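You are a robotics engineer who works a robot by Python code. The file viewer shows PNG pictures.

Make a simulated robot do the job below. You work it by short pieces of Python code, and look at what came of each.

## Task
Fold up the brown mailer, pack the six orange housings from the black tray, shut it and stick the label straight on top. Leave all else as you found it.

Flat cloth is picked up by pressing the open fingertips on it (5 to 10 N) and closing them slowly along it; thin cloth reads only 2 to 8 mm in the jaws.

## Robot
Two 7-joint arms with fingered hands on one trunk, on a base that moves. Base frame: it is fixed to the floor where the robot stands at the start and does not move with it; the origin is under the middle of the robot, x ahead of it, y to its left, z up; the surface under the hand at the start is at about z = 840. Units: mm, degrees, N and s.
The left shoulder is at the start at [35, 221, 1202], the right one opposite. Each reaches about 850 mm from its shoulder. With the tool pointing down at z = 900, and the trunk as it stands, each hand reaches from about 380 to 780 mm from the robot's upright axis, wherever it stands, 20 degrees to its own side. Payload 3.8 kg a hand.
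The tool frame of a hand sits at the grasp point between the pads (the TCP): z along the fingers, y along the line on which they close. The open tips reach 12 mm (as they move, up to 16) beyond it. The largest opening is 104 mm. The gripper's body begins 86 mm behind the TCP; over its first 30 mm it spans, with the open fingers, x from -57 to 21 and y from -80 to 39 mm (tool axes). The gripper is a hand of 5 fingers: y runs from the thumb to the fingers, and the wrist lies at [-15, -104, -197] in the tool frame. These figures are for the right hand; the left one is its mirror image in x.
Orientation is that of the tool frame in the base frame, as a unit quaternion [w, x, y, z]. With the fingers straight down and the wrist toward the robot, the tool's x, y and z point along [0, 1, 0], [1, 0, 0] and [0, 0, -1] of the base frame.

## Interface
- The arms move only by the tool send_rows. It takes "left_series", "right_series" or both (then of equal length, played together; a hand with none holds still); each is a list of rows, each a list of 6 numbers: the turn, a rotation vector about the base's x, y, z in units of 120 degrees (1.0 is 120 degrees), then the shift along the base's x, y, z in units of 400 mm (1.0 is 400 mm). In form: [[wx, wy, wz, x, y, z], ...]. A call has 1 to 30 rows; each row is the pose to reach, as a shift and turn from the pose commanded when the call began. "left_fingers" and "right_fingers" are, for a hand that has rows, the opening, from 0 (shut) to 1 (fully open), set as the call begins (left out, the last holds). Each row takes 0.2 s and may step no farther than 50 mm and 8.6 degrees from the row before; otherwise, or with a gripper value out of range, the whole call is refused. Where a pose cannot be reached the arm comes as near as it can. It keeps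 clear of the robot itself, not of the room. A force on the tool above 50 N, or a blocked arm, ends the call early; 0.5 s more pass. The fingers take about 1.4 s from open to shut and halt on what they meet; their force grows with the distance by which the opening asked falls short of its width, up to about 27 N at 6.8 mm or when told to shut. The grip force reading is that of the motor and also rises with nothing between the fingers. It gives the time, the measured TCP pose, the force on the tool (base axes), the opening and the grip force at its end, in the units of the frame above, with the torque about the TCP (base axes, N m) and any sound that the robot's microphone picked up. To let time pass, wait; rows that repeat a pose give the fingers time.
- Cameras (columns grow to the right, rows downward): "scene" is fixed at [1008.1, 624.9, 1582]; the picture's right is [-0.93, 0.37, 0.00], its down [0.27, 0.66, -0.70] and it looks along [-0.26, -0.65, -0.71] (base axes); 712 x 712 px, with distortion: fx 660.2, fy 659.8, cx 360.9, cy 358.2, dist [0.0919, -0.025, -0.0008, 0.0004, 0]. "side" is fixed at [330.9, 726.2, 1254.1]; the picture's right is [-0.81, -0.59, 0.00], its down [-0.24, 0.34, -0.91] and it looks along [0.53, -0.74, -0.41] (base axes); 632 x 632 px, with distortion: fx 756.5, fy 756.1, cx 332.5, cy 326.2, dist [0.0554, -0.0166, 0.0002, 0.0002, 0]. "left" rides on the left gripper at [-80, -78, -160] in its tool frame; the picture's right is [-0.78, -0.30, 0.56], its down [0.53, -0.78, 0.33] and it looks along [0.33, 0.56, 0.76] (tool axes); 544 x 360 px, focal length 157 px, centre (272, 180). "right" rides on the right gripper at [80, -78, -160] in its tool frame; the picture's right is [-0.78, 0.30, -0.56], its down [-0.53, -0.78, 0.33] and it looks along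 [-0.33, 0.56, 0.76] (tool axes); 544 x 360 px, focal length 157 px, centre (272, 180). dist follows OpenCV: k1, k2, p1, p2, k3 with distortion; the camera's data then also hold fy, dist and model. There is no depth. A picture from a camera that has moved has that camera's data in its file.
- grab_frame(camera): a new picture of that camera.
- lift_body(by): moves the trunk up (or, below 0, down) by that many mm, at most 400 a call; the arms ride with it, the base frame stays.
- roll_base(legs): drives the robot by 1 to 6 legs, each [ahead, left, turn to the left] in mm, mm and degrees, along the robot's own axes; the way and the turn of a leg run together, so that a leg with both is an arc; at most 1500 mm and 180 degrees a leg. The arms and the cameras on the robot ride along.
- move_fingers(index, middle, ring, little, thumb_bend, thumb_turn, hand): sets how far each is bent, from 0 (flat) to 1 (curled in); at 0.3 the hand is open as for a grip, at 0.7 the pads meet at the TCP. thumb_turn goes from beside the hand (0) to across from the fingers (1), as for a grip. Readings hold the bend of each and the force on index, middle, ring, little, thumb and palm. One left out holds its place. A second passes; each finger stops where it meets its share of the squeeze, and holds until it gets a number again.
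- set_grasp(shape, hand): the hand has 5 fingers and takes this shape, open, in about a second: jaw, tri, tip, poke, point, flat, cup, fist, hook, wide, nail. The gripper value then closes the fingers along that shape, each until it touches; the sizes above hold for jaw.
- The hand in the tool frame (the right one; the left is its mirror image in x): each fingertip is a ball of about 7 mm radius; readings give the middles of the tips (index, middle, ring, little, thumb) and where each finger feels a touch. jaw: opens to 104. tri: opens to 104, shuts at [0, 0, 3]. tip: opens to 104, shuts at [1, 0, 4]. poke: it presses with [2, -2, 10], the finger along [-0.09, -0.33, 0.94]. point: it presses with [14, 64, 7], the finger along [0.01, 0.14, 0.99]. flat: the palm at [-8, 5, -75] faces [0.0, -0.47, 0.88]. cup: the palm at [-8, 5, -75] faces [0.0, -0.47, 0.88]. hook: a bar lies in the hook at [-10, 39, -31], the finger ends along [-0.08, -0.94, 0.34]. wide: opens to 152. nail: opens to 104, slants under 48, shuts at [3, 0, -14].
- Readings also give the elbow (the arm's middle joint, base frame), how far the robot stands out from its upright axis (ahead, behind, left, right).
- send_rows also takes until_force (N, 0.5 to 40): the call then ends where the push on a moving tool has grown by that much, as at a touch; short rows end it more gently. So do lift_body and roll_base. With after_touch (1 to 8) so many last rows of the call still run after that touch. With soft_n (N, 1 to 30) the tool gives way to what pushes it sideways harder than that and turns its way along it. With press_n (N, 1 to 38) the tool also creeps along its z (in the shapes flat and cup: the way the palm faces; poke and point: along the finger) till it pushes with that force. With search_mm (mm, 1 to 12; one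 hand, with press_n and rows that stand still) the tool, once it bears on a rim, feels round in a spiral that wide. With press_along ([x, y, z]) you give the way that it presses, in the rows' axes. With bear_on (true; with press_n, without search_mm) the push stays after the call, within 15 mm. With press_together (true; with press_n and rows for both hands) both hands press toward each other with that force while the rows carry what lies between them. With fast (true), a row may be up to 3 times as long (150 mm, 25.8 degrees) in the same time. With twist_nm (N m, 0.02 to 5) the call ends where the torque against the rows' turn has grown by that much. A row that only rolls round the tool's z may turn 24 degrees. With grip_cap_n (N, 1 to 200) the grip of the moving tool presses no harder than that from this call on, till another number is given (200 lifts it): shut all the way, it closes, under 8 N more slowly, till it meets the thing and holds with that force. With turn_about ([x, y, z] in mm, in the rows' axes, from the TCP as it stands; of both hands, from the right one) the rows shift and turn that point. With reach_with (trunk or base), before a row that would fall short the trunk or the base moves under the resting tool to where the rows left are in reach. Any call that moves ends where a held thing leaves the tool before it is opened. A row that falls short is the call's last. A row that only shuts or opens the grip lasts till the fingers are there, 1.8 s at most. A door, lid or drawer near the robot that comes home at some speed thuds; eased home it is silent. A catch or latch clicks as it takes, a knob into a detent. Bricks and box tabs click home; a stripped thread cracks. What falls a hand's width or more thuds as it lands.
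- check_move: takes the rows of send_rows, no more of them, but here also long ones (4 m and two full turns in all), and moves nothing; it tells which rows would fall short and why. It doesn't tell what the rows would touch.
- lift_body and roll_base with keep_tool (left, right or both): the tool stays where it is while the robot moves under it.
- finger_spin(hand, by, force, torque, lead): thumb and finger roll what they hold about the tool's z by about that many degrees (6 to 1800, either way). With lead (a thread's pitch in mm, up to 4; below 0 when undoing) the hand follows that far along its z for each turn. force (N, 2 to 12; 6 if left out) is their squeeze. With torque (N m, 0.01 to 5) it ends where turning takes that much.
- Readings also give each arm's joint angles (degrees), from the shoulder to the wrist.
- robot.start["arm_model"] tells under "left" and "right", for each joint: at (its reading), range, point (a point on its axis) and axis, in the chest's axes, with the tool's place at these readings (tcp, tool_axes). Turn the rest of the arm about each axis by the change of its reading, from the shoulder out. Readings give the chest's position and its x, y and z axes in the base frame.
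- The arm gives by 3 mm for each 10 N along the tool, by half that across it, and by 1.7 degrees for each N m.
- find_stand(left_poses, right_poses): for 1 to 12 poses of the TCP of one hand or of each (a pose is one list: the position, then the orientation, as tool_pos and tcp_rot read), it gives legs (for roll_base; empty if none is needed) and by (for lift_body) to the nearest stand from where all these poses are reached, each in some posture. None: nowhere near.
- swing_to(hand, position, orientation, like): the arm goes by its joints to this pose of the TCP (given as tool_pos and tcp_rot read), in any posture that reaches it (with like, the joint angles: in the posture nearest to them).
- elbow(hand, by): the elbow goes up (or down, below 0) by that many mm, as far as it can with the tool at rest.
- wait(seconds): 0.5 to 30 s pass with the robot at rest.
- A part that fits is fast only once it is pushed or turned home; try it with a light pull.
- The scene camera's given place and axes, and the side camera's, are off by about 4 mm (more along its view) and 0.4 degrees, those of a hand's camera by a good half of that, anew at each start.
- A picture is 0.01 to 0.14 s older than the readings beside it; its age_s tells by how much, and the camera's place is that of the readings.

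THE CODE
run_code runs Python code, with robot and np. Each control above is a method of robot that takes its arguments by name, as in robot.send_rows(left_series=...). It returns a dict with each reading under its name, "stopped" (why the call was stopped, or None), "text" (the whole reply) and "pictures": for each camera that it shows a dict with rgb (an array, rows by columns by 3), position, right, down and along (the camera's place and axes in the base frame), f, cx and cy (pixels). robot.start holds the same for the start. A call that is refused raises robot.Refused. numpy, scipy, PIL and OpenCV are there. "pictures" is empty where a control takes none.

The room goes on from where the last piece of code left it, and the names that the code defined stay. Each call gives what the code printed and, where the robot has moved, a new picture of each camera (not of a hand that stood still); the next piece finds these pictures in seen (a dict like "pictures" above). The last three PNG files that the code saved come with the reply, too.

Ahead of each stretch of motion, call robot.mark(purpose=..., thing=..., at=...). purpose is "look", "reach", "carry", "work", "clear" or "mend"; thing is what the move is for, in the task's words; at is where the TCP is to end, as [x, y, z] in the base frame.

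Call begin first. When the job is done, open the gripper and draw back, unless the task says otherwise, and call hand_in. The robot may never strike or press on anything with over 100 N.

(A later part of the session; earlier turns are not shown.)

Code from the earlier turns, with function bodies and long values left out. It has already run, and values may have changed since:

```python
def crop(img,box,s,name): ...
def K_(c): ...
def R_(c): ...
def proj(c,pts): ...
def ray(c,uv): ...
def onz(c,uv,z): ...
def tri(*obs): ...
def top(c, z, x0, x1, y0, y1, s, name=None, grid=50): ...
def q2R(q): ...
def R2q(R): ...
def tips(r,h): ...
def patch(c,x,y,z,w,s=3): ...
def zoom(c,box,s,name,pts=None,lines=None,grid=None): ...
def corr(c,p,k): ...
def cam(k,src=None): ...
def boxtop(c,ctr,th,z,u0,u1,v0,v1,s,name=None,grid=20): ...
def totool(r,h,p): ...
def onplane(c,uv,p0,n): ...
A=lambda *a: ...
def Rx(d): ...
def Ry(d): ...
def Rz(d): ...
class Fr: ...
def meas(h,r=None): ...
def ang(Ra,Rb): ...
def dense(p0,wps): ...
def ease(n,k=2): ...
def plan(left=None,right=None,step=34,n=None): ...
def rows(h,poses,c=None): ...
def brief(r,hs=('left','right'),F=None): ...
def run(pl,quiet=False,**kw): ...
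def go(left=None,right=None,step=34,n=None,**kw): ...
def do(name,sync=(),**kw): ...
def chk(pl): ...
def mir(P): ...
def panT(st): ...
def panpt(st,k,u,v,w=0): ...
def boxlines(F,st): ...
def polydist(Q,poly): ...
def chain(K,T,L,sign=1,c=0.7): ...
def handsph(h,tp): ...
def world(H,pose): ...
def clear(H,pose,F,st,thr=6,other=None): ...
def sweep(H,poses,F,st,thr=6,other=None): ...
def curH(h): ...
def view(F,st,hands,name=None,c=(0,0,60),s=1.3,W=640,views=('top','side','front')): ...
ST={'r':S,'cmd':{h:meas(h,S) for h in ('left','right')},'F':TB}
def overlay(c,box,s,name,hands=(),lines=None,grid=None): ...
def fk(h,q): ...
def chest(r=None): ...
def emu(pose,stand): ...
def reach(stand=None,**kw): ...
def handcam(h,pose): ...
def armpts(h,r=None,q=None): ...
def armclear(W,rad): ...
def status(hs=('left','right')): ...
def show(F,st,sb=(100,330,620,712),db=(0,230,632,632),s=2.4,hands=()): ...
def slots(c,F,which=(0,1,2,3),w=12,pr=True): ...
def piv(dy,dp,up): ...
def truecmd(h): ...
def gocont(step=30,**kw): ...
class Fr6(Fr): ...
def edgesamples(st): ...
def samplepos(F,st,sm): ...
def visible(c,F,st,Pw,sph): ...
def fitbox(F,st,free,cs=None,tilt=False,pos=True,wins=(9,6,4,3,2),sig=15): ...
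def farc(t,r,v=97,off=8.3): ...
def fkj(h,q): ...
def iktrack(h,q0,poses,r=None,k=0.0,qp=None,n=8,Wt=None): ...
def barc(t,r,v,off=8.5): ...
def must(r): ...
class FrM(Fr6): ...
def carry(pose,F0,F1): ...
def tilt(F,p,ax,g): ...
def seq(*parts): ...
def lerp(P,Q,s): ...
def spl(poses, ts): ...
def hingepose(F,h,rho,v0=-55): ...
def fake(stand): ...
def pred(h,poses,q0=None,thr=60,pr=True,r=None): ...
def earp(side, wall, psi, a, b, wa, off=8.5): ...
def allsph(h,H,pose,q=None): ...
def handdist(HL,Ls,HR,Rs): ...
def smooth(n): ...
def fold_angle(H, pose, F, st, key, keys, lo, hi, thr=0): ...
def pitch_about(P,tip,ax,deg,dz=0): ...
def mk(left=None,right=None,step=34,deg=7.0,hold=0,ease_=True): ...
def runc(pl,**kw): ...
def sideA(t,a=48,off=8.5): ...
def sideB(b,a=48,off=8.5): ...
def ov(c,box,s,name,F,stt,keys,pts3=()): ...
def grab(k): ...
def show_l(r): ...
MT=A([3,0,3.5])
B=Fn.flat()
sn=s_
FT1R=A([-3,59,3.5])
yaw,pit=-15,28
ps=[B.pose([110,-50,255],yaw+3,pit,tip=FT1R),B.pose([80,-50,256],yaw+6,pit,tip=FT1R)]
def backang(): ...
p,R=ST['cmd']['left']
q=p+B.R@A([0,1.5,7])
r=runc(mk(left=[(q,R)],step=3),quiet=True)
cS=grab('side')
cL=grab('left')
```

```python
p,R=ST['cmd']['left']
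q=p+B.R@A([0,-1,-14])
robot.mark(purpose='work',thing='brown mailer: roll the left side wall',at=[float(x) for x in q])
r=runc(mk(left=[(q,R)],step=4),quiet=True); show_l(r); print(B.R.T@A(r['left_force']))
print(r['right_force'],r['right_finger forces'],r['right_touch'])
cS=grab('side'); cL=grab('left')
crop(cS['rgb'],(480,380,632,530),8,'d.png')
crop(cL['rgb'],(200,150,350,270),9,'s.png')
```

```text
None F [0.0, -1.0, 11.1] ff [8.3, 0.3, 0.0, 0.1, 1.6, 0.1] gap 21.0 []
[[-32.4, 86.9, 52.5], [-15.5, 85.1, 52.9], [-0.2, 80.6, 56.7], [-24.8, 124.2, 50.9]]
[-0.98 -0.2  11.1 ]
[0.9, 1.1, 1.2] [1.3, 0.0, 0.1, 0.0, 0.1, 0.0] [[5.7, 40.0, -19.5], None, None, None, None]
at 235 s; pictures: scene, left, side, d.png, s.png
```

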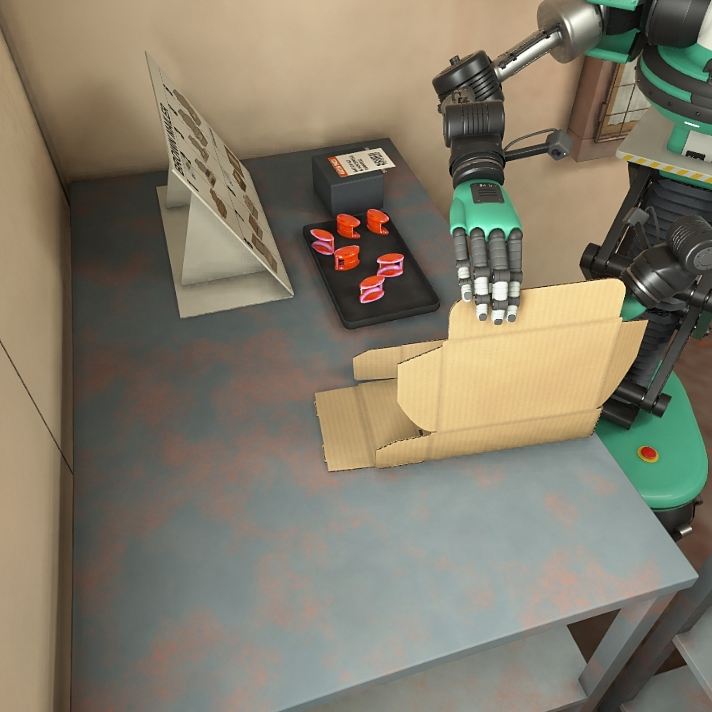

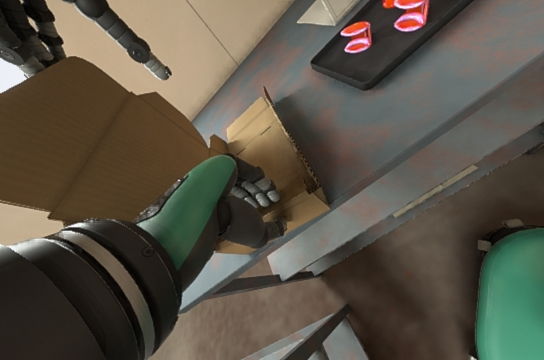

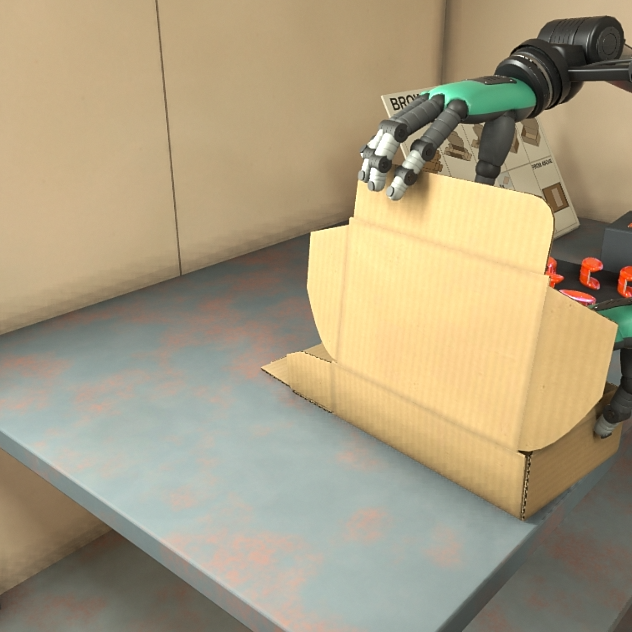

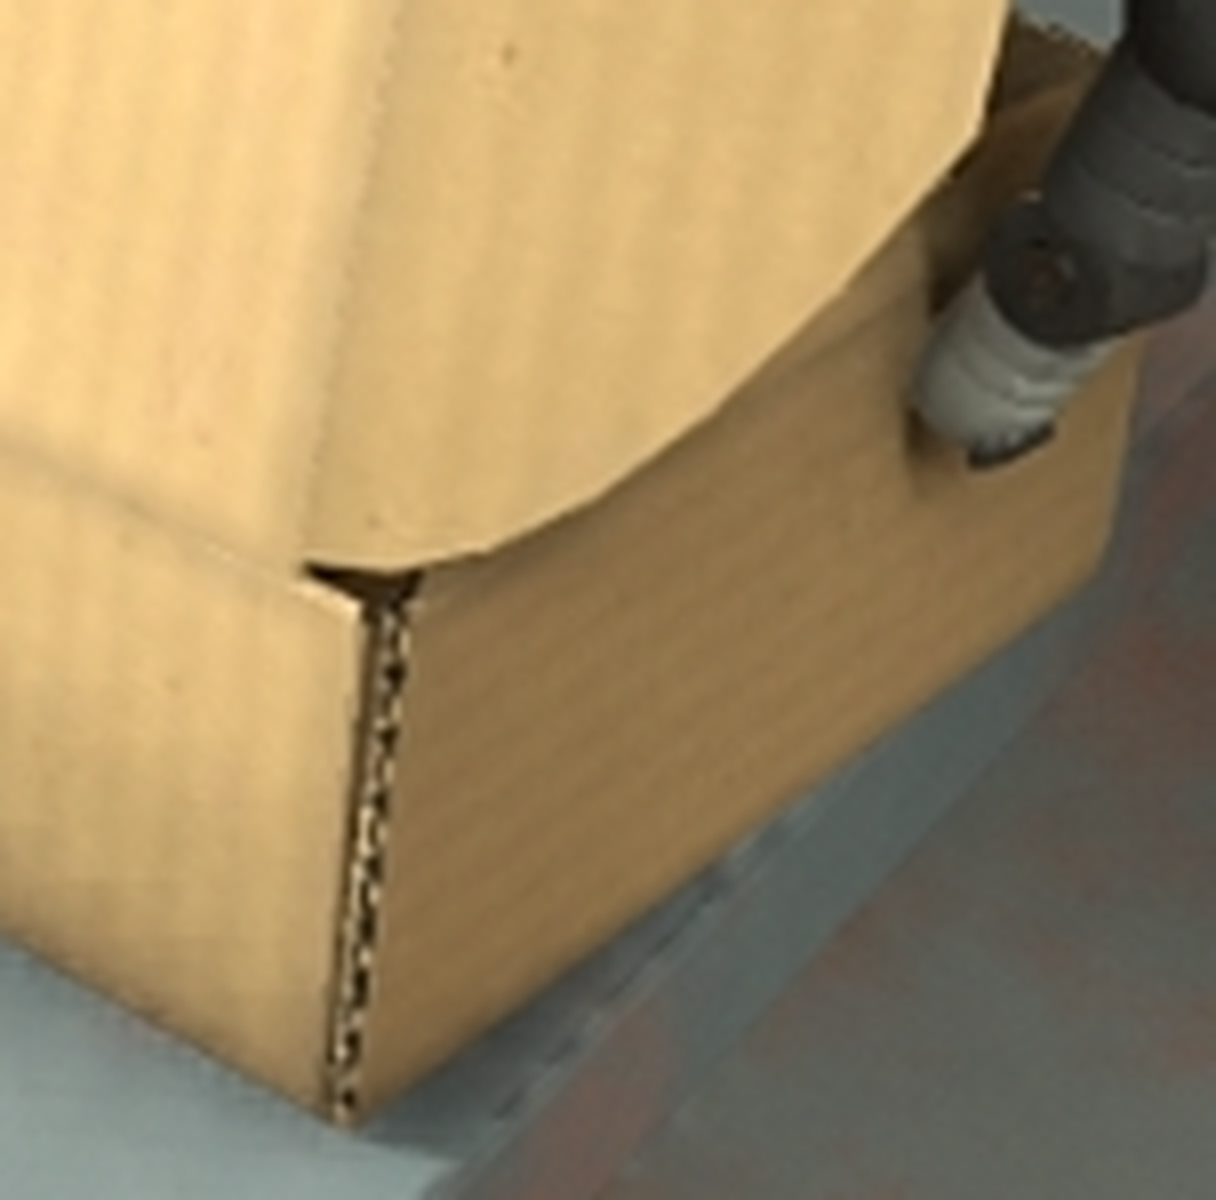

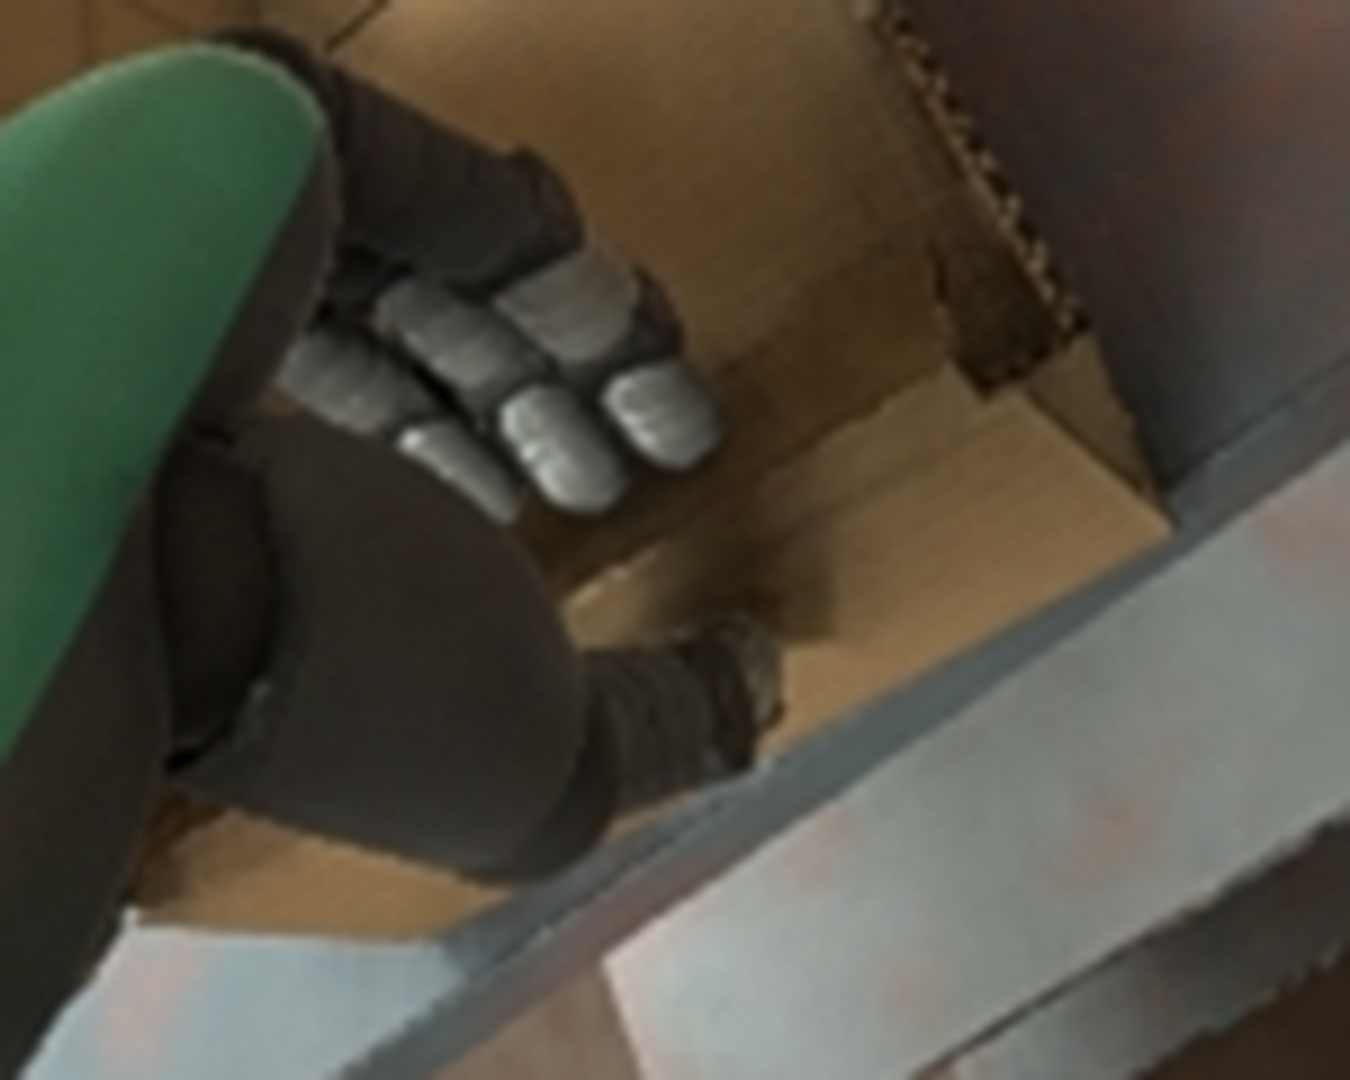

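```python
p,R=ST['cmd']['left']; m=B.inv(p+R@MT); print(m)
ut=m[0]
ps=[B.pose([ut,111.5,42],-90,0,tip=MT)]
r=runc(mk(left=ps,step=2),left_fingers=0.08,quiet=True); show_l(r); print(B.R.T@A(r['left_force']))
print(r['right_force'],r['right_finger forces'],r['right_touch'])
cS=grab('side'); cL=grab('left')
crop(cS['rgb'],(480,380,632,530),8,'d.png')
crop(cL['rgb'],(200,150,350,270),9,'s.png')
```

```text
[-23.51 107.56  46.  ]
None F [4.2, 0.1, 16.4] ff [11.2, 6.2, 0.1, 0.0, 4.2, 0.1] gap 21.5 []
[[-32.8, 87.7, 53.5], [-15.9, 86.2, 53.8], [-0.5, 81.9, 57.5], [-26.2, 124.0, 54.6]]
[ 0.93 -4.1  16.4 ]
[0.2, 0.2, 0.4] [0.9, 0.1, 0.0, 0.1, 0.0, 0.1] [[5.9, 41.5, -20.0], None, None, None, None]
at 236 s; pictures: scene, side, d.png, s.png
```

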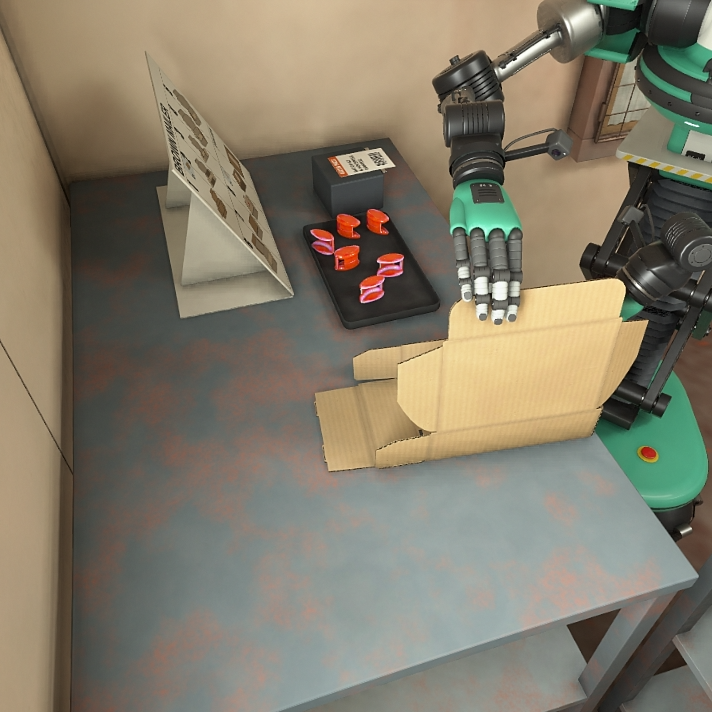

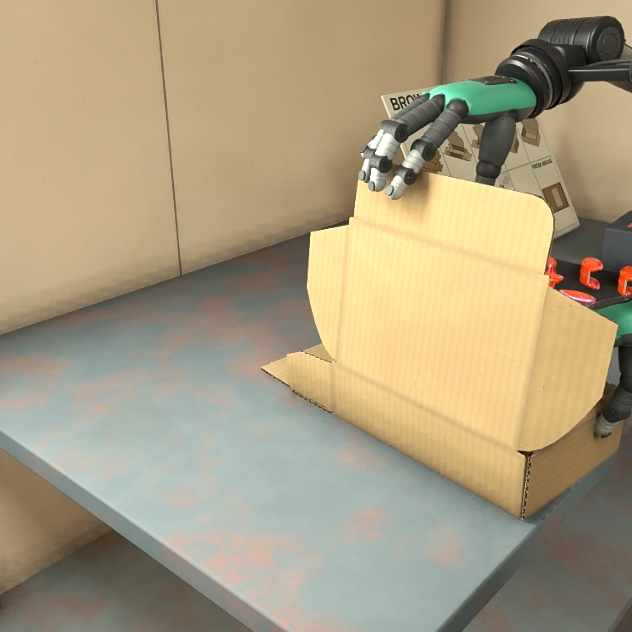

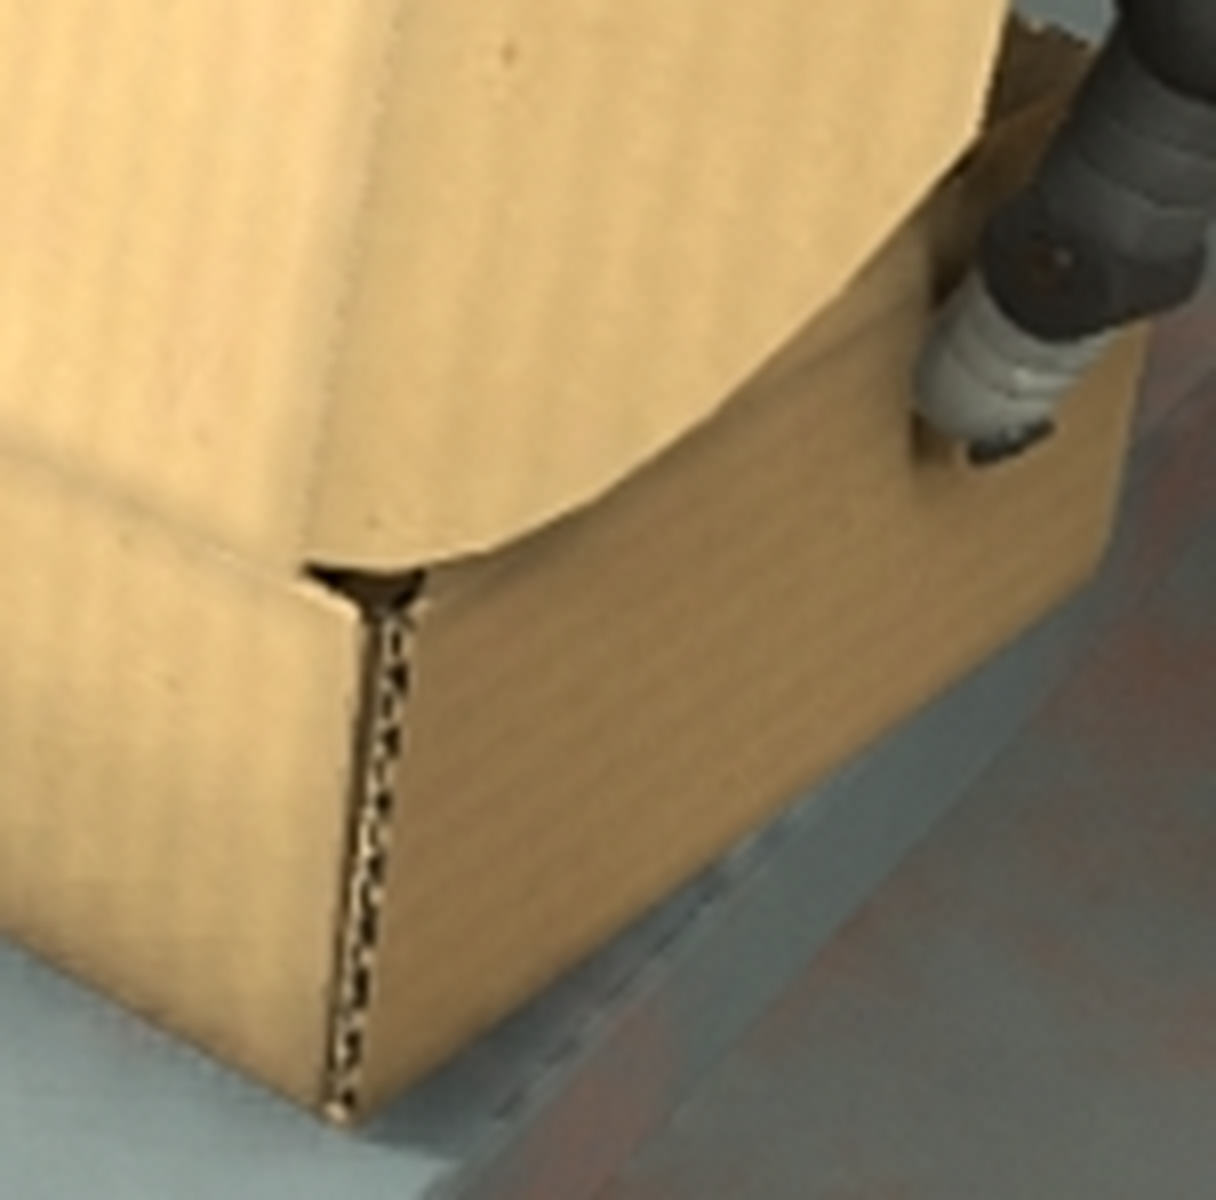

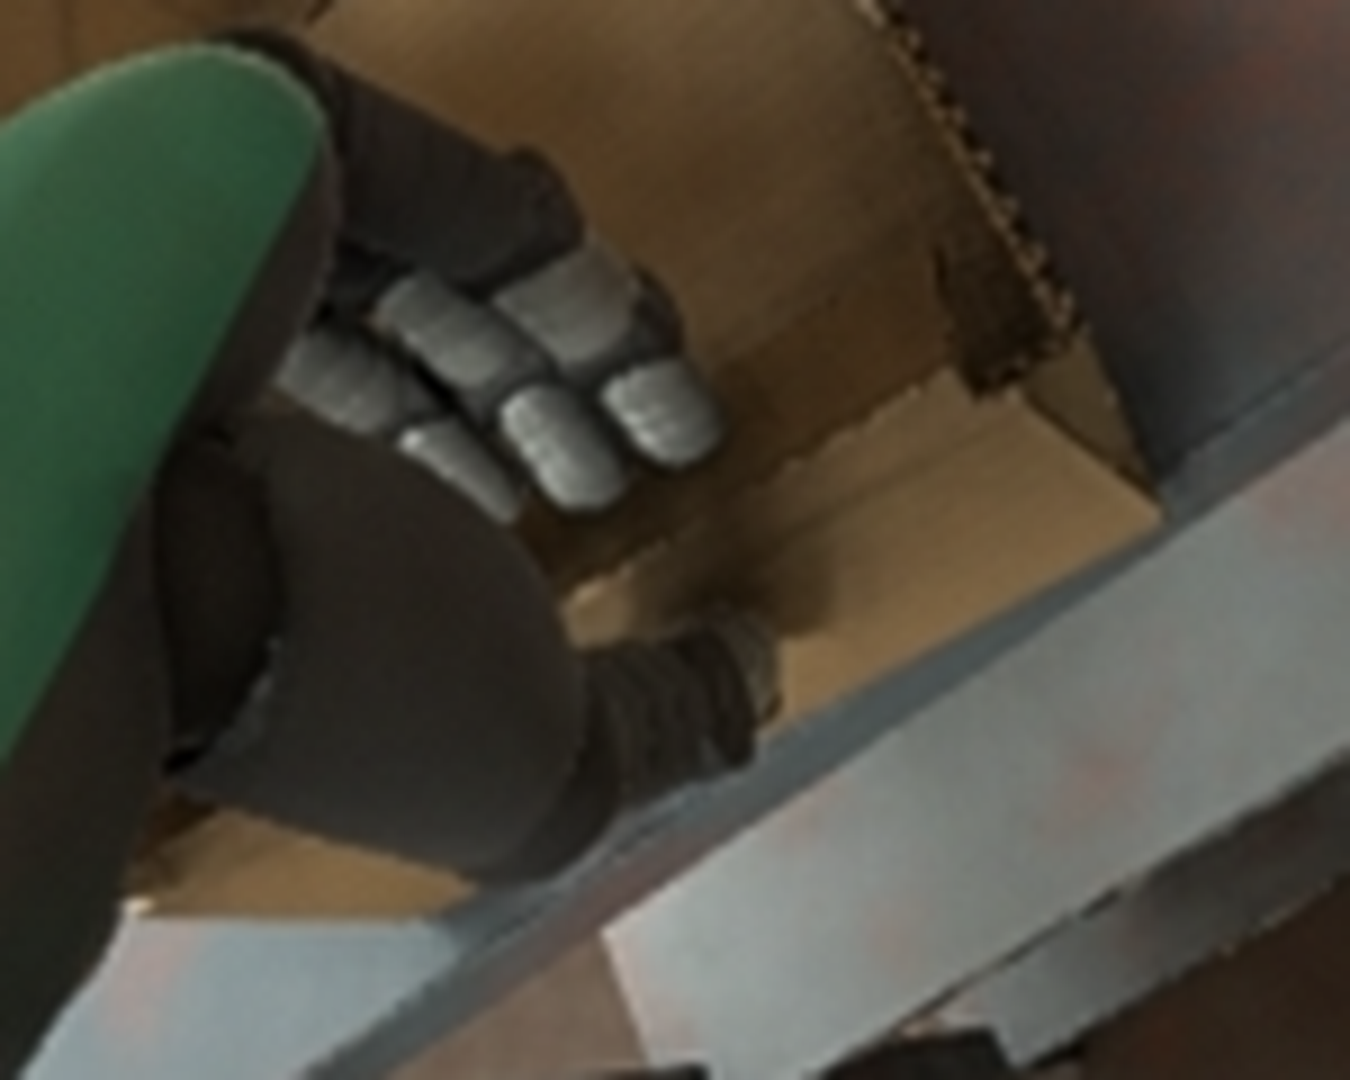

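```python
pR=B.pose([70,-50,256],yaw+6,pit,tip=FT1R)
r=run(mk(right=[pR],step=6),quiet=True); must(r)
p,R=ST['cmd']['left']
q=p+B.R@A([0,-7,0])
r=runc(mk(left=[(q,R)],step=3),quiet=True); show_l(r); print(B.R.T@A(r['left_force']))
cS=grab('side'); cL=grab('left')
crop(cS['rgb'],(480,380,632,530),8,'d.png')
Fn,s_=fitbox(B,dict(sn,back=88,lid=8,tuck=0,front=79),['back','lid','tuck','flL','beR','feR','front'])
print(B.inv(Fn.o),Fn.th-B.th)
psR=[B.pose([118,-50,270],-12,28,tip=FT1R),B.pose([110,-50,300],-12,28,tip=FT1R),B.pose([45,-45,285],-8,18,tip=FT1R),B.pose([14,-40,170],-4,0,tip=FT1R),B.pose([13,-38,70],-2,-10,tip=FT1R),B.pose([13,-38,2],-2,-10,tip=FT1R)]
pred('right',psR)
print([np.round(B.inv(p+R@A([0,-60,2])),1) for p,R in psR])
```

```text
None F [-3.4, -0.2, 15.1] ff [6.5, 3.9, 0.0, 0.0, 7.8, 0.1] gap 21.1 []
[[-33.3, 87.0, 51.0], [-16.0, 83.8, 50.5], [-0.5, 78.7, 54.4], [-25.8, 122.7, 50.2]]
[-0.87  3.29 15.1 ]
Fr6([600.8, 115.5, 842.0, 78.4, 0.0, 0.0]) {'back': 86.3, 'lid': 14.0, 'tuck': 2.0, 'flL': 18.9, 'beR': -2.8, 'feR': -5.1, 'front': 82.0} med 0.02 n 367
[-0.24 -0.99  0.  ] -0.28136712339433245
  right q_end [69, 21, -60, 52, 68, -64, -21] margin [94, 44, 87, 50, 93, 44, 151] {}
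[array([ 15.2, -25.1, 215.5]), array([  7.2, -25.1, 245.5]), array([-67.1, -26.2, 249.7]), array([-104.5,  -28.7,  171.5]), array([-103.8,  -30.9,   92.1]), array([-103.8,  -30.9,   24.1])]
at 240 s; pictures: scene, right, left, side, d.png
```

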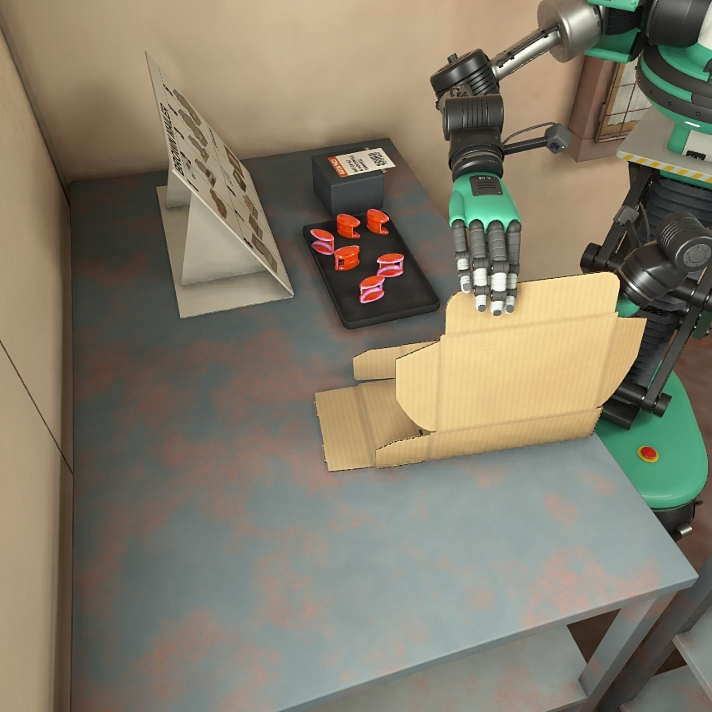

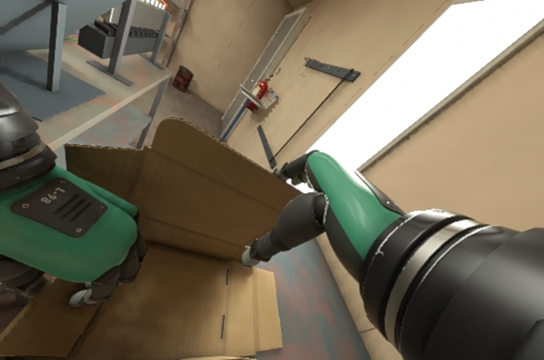

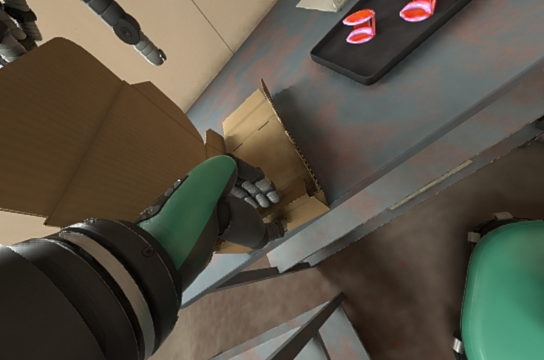

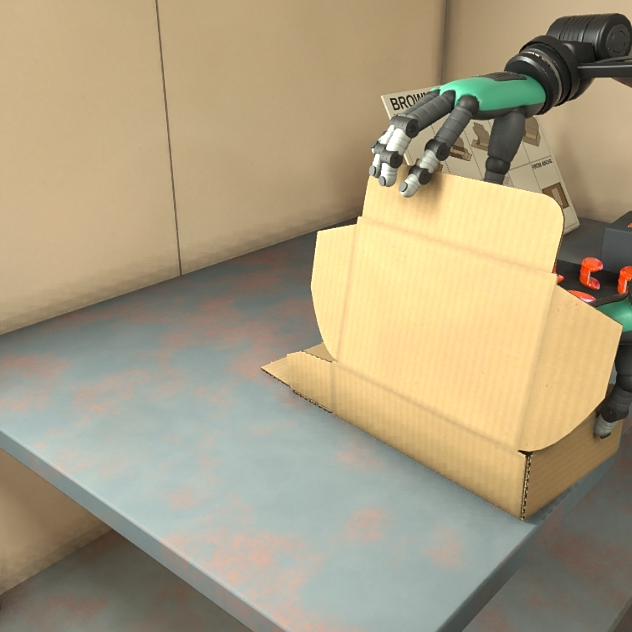

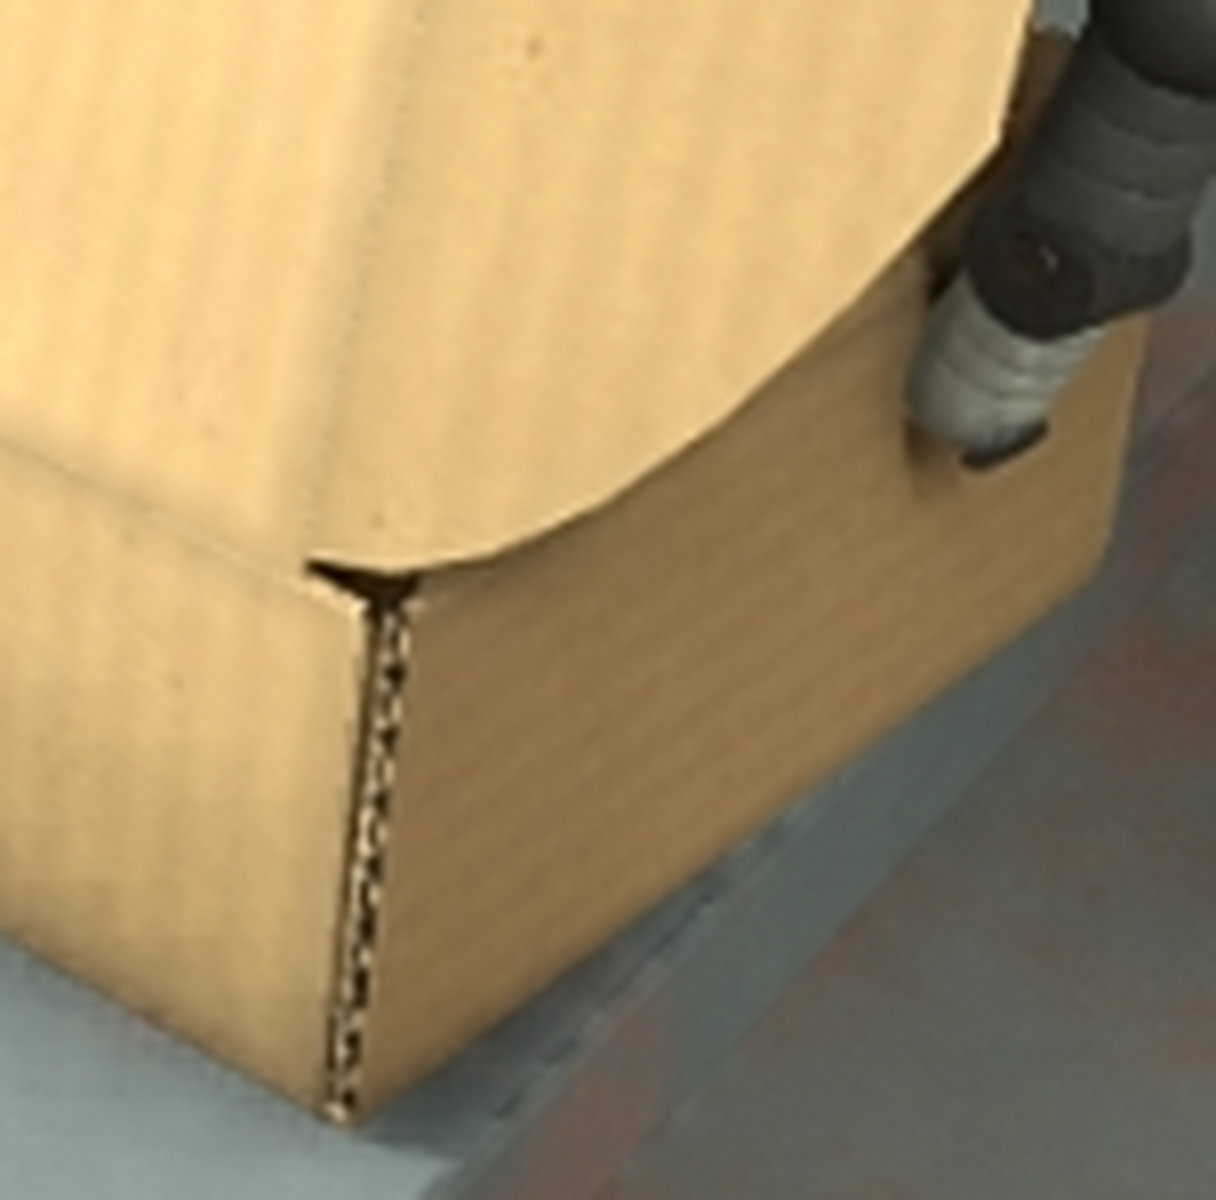

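```python
B=Fn.flat(); sn=s_
psR=[B.pose([92,-50,266],-10,28,tip=FT1R),B.pose([82,-50,298],-10,27,tip=FT1R),B.pose([35,-45,275],-7,16,tip=FT1R),B.pose([14,-40,170],-4,0,tip=FT1R),B.pose([13,-38,70],-2,-10,tip=FT1R),B.pose([13,-38,20],-2,-10,tip=FT1R)]
robot.mark(purpose='reach',thing='brown mailer: hold the base and push the front wall',at=[float(x) for x in psR[-1][0]])
r=run(mk(right=psR,step=32),quiet=True); must(r); show_l(r); print(B.R.T@A(r['left_force']))
print(r['right_force'],r['right_finger forces'])
r=run(mk(right=[B.pose([13,-38,-3],-2,-10,tip=FT1R)],step=8),quiet=True); must(r)
print(r['right_force'],r['right_finger forces'],r['right_touch'])
print(np.round([B.inv(p) for p in tips(r,'right')],1))
cS=grab('side'); cR=grab('right')
crop(cS['rgb'],(480,380,632,530),8,'d.png')
crop(cR['rgb'],(100,0,330,200),5,'r.png')
```

```text
None F [-3.8, 1.2, 14.4] ff [7.6, 2.5, 0.1, 0.0, 7.7, 0.0] gap 20.8 []
[[-33.7, 87.9, 50.5], [-16.3, 84.9, 50.1], [-0.9, 79.9, 54.1], [-26.4, 123.7, 49.7]]
[ 0.41  3.96 14.4 ]
[-0.8, -2.1, 5.1] [0.0, 0.1, 0.0, 0.0, 3.8, 0.0]
[-1.0, -10.9, 22.3] [0.1, 3.4, 0.1, 0.1, 19.8, 0.0] [None, [-10.0, 64.5, 11.5], None, None, [2.6, -43.1, -32.2]]
[[   7.2  -29.7   10.5]
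 [  14.6  -45.7    9.4]
 [  12.4  -62.7   12.8]
 [  12.8  -78.    32.8]
 [-109.1  -33.    33.7]]
at 244 s; pictures: scene, right, side, d.png, r.png
```

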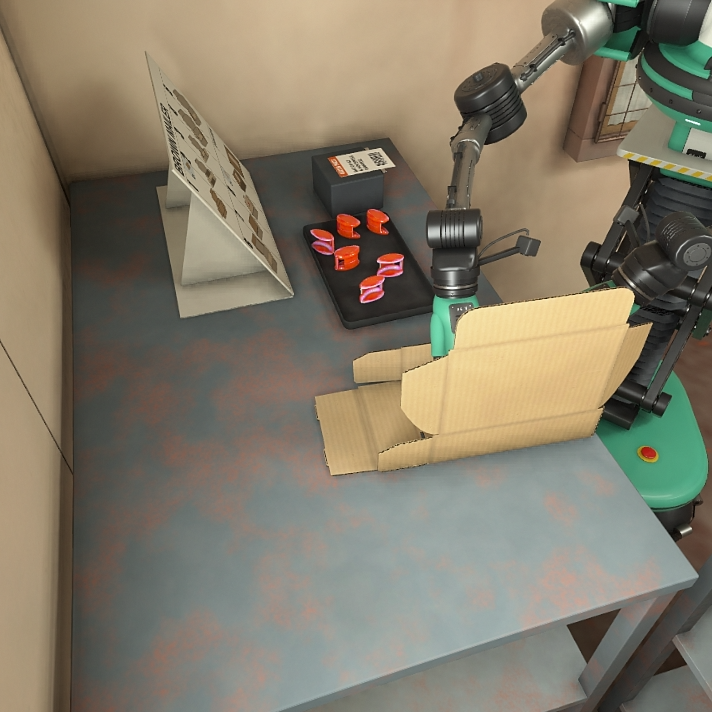

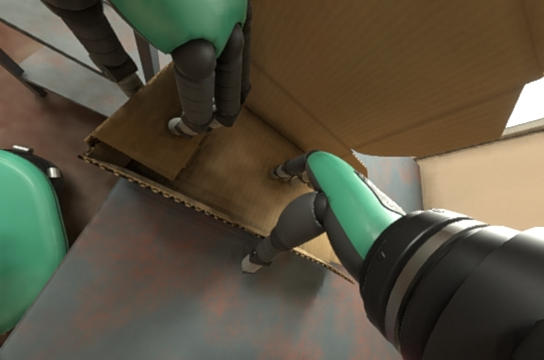

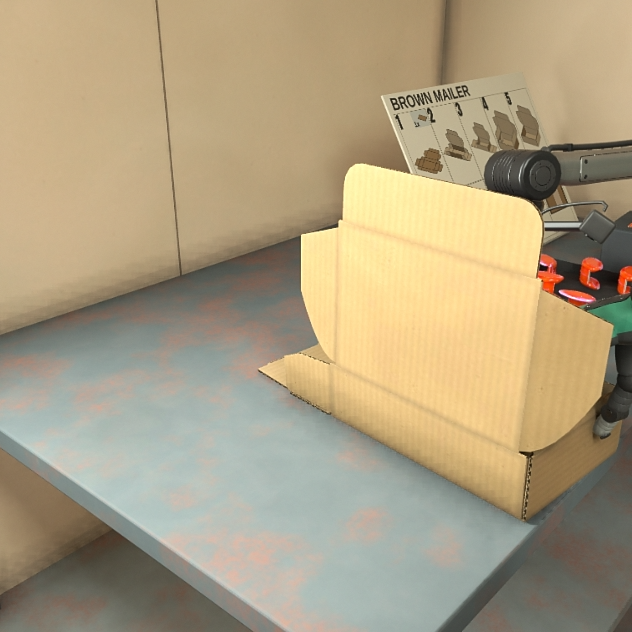

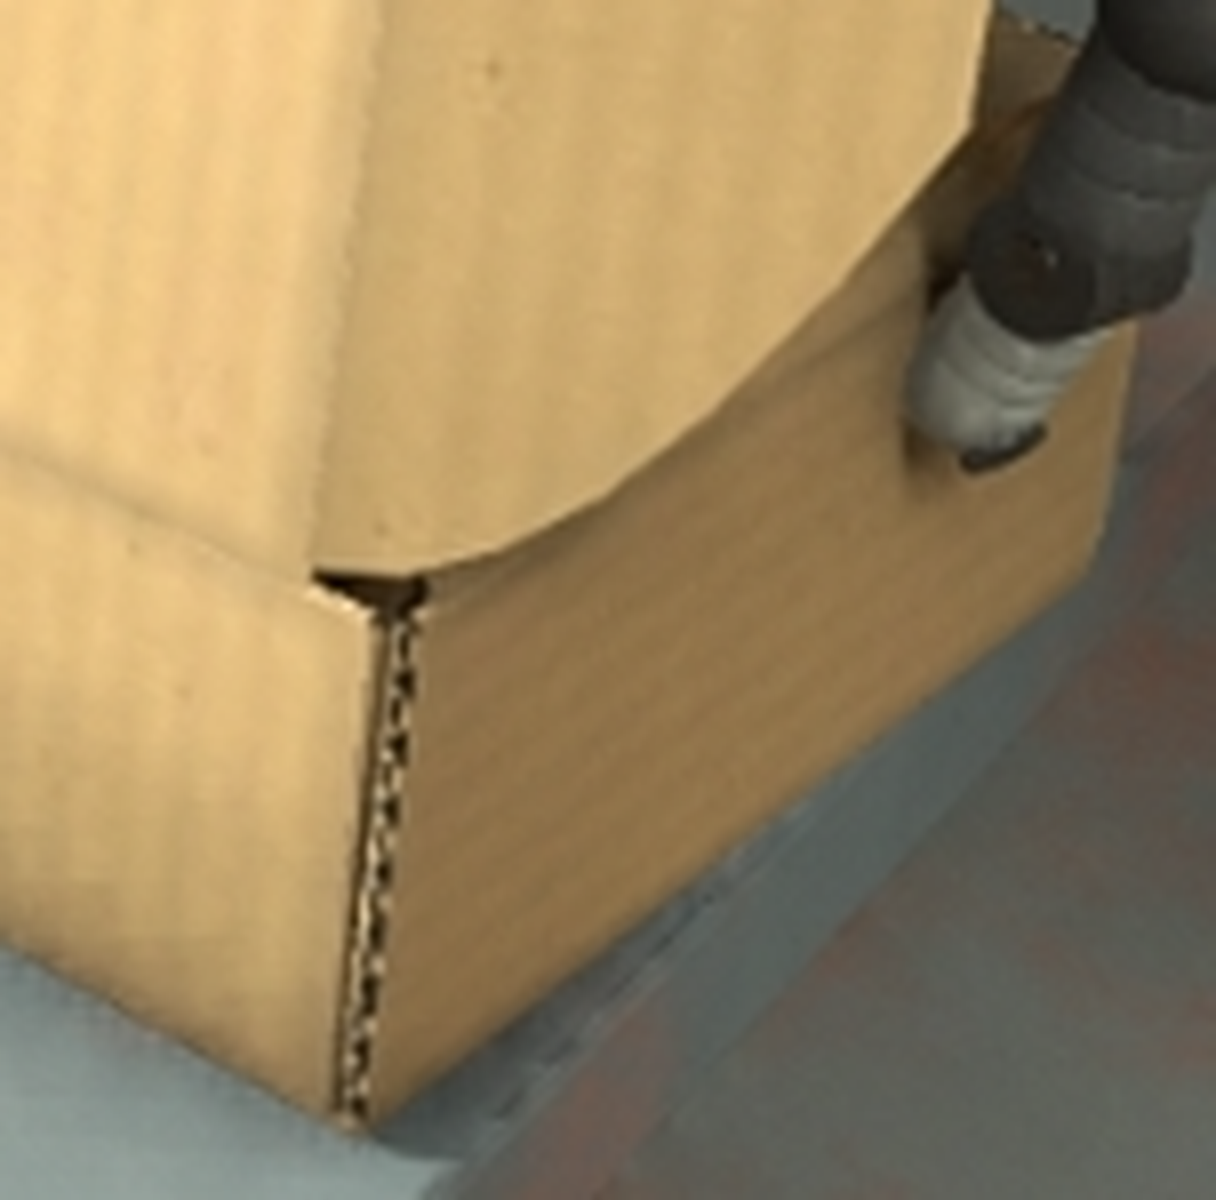

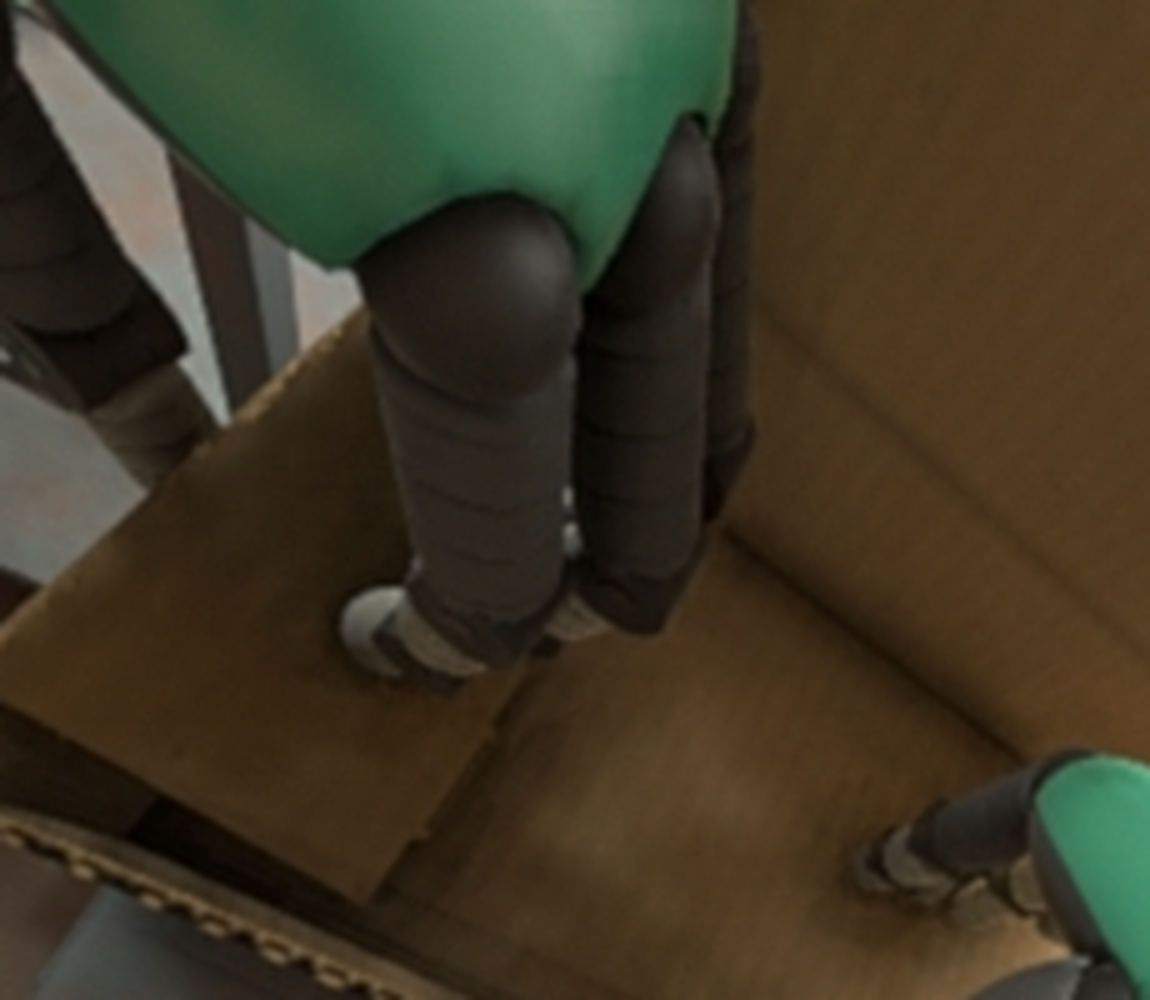

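```python
print(ST['r']['left_fingertips'])
p,R=ST['cmd']['left']
q=p+B.R@A([0,-3,8])
robot.mark(purpose='work',thing='brown mailer: stand the front wall up',at=[float(x) for x in q])
r=runc(mk(left=[(q,R)],step=4),quiet=True); show_l(r); print(B.R.T@A(r['left_force']))
print(B.R.T@A(r['right_force']),r['right_finger forces'],r['right_touch'])
print(np.round([B.inv(p) for p in tips(r,'right')],1))
cS=grab('side'); cR=grab('right')
crop(cS['rgb'],(480,380,632,530),8,'d.png')
crop(cR['rgb'],(60,60,330,290),4.5,'r.png')
```

```text
[[-4.8, 18.0, 4.2], [11.1, 20.0, 4.1], [26.5, 25.1, 0.2], [41.5, 16.3, -11.6], [0.8, -17.8, 4.2]]
None F [-6.2, 1.7, 1.0] ff [2.9, 0.1, 0.0, 0.0, 9.9, 0.0] gap 21.4 []
[[-32.7, 88.8, 48.8], [-15.7, 88.6, 50.2], [0.4, 83.1, 53.8], [-26.3, 123.6, 51.2]]
[0.41 6.42 1.  ]
[-1.84 -0.99 14.3 ] [0.1, 13.7, 0.0, 0.0, 1.1, 0.0] [None, [-8.5, 57.3, 10.9], None, None, [3.9, -35.7, -37.4]]
[[ 12.5 -30.1   9.4]
 [ 13.8 -47.5   9.5]
 [ 17.8 -63.   12.1]
 [ 17.8 -78.3  32.1]
 [-92.7 -30.4  24.4]]
at 246 s; pictures: scene, right, side, d.png, r.png
```

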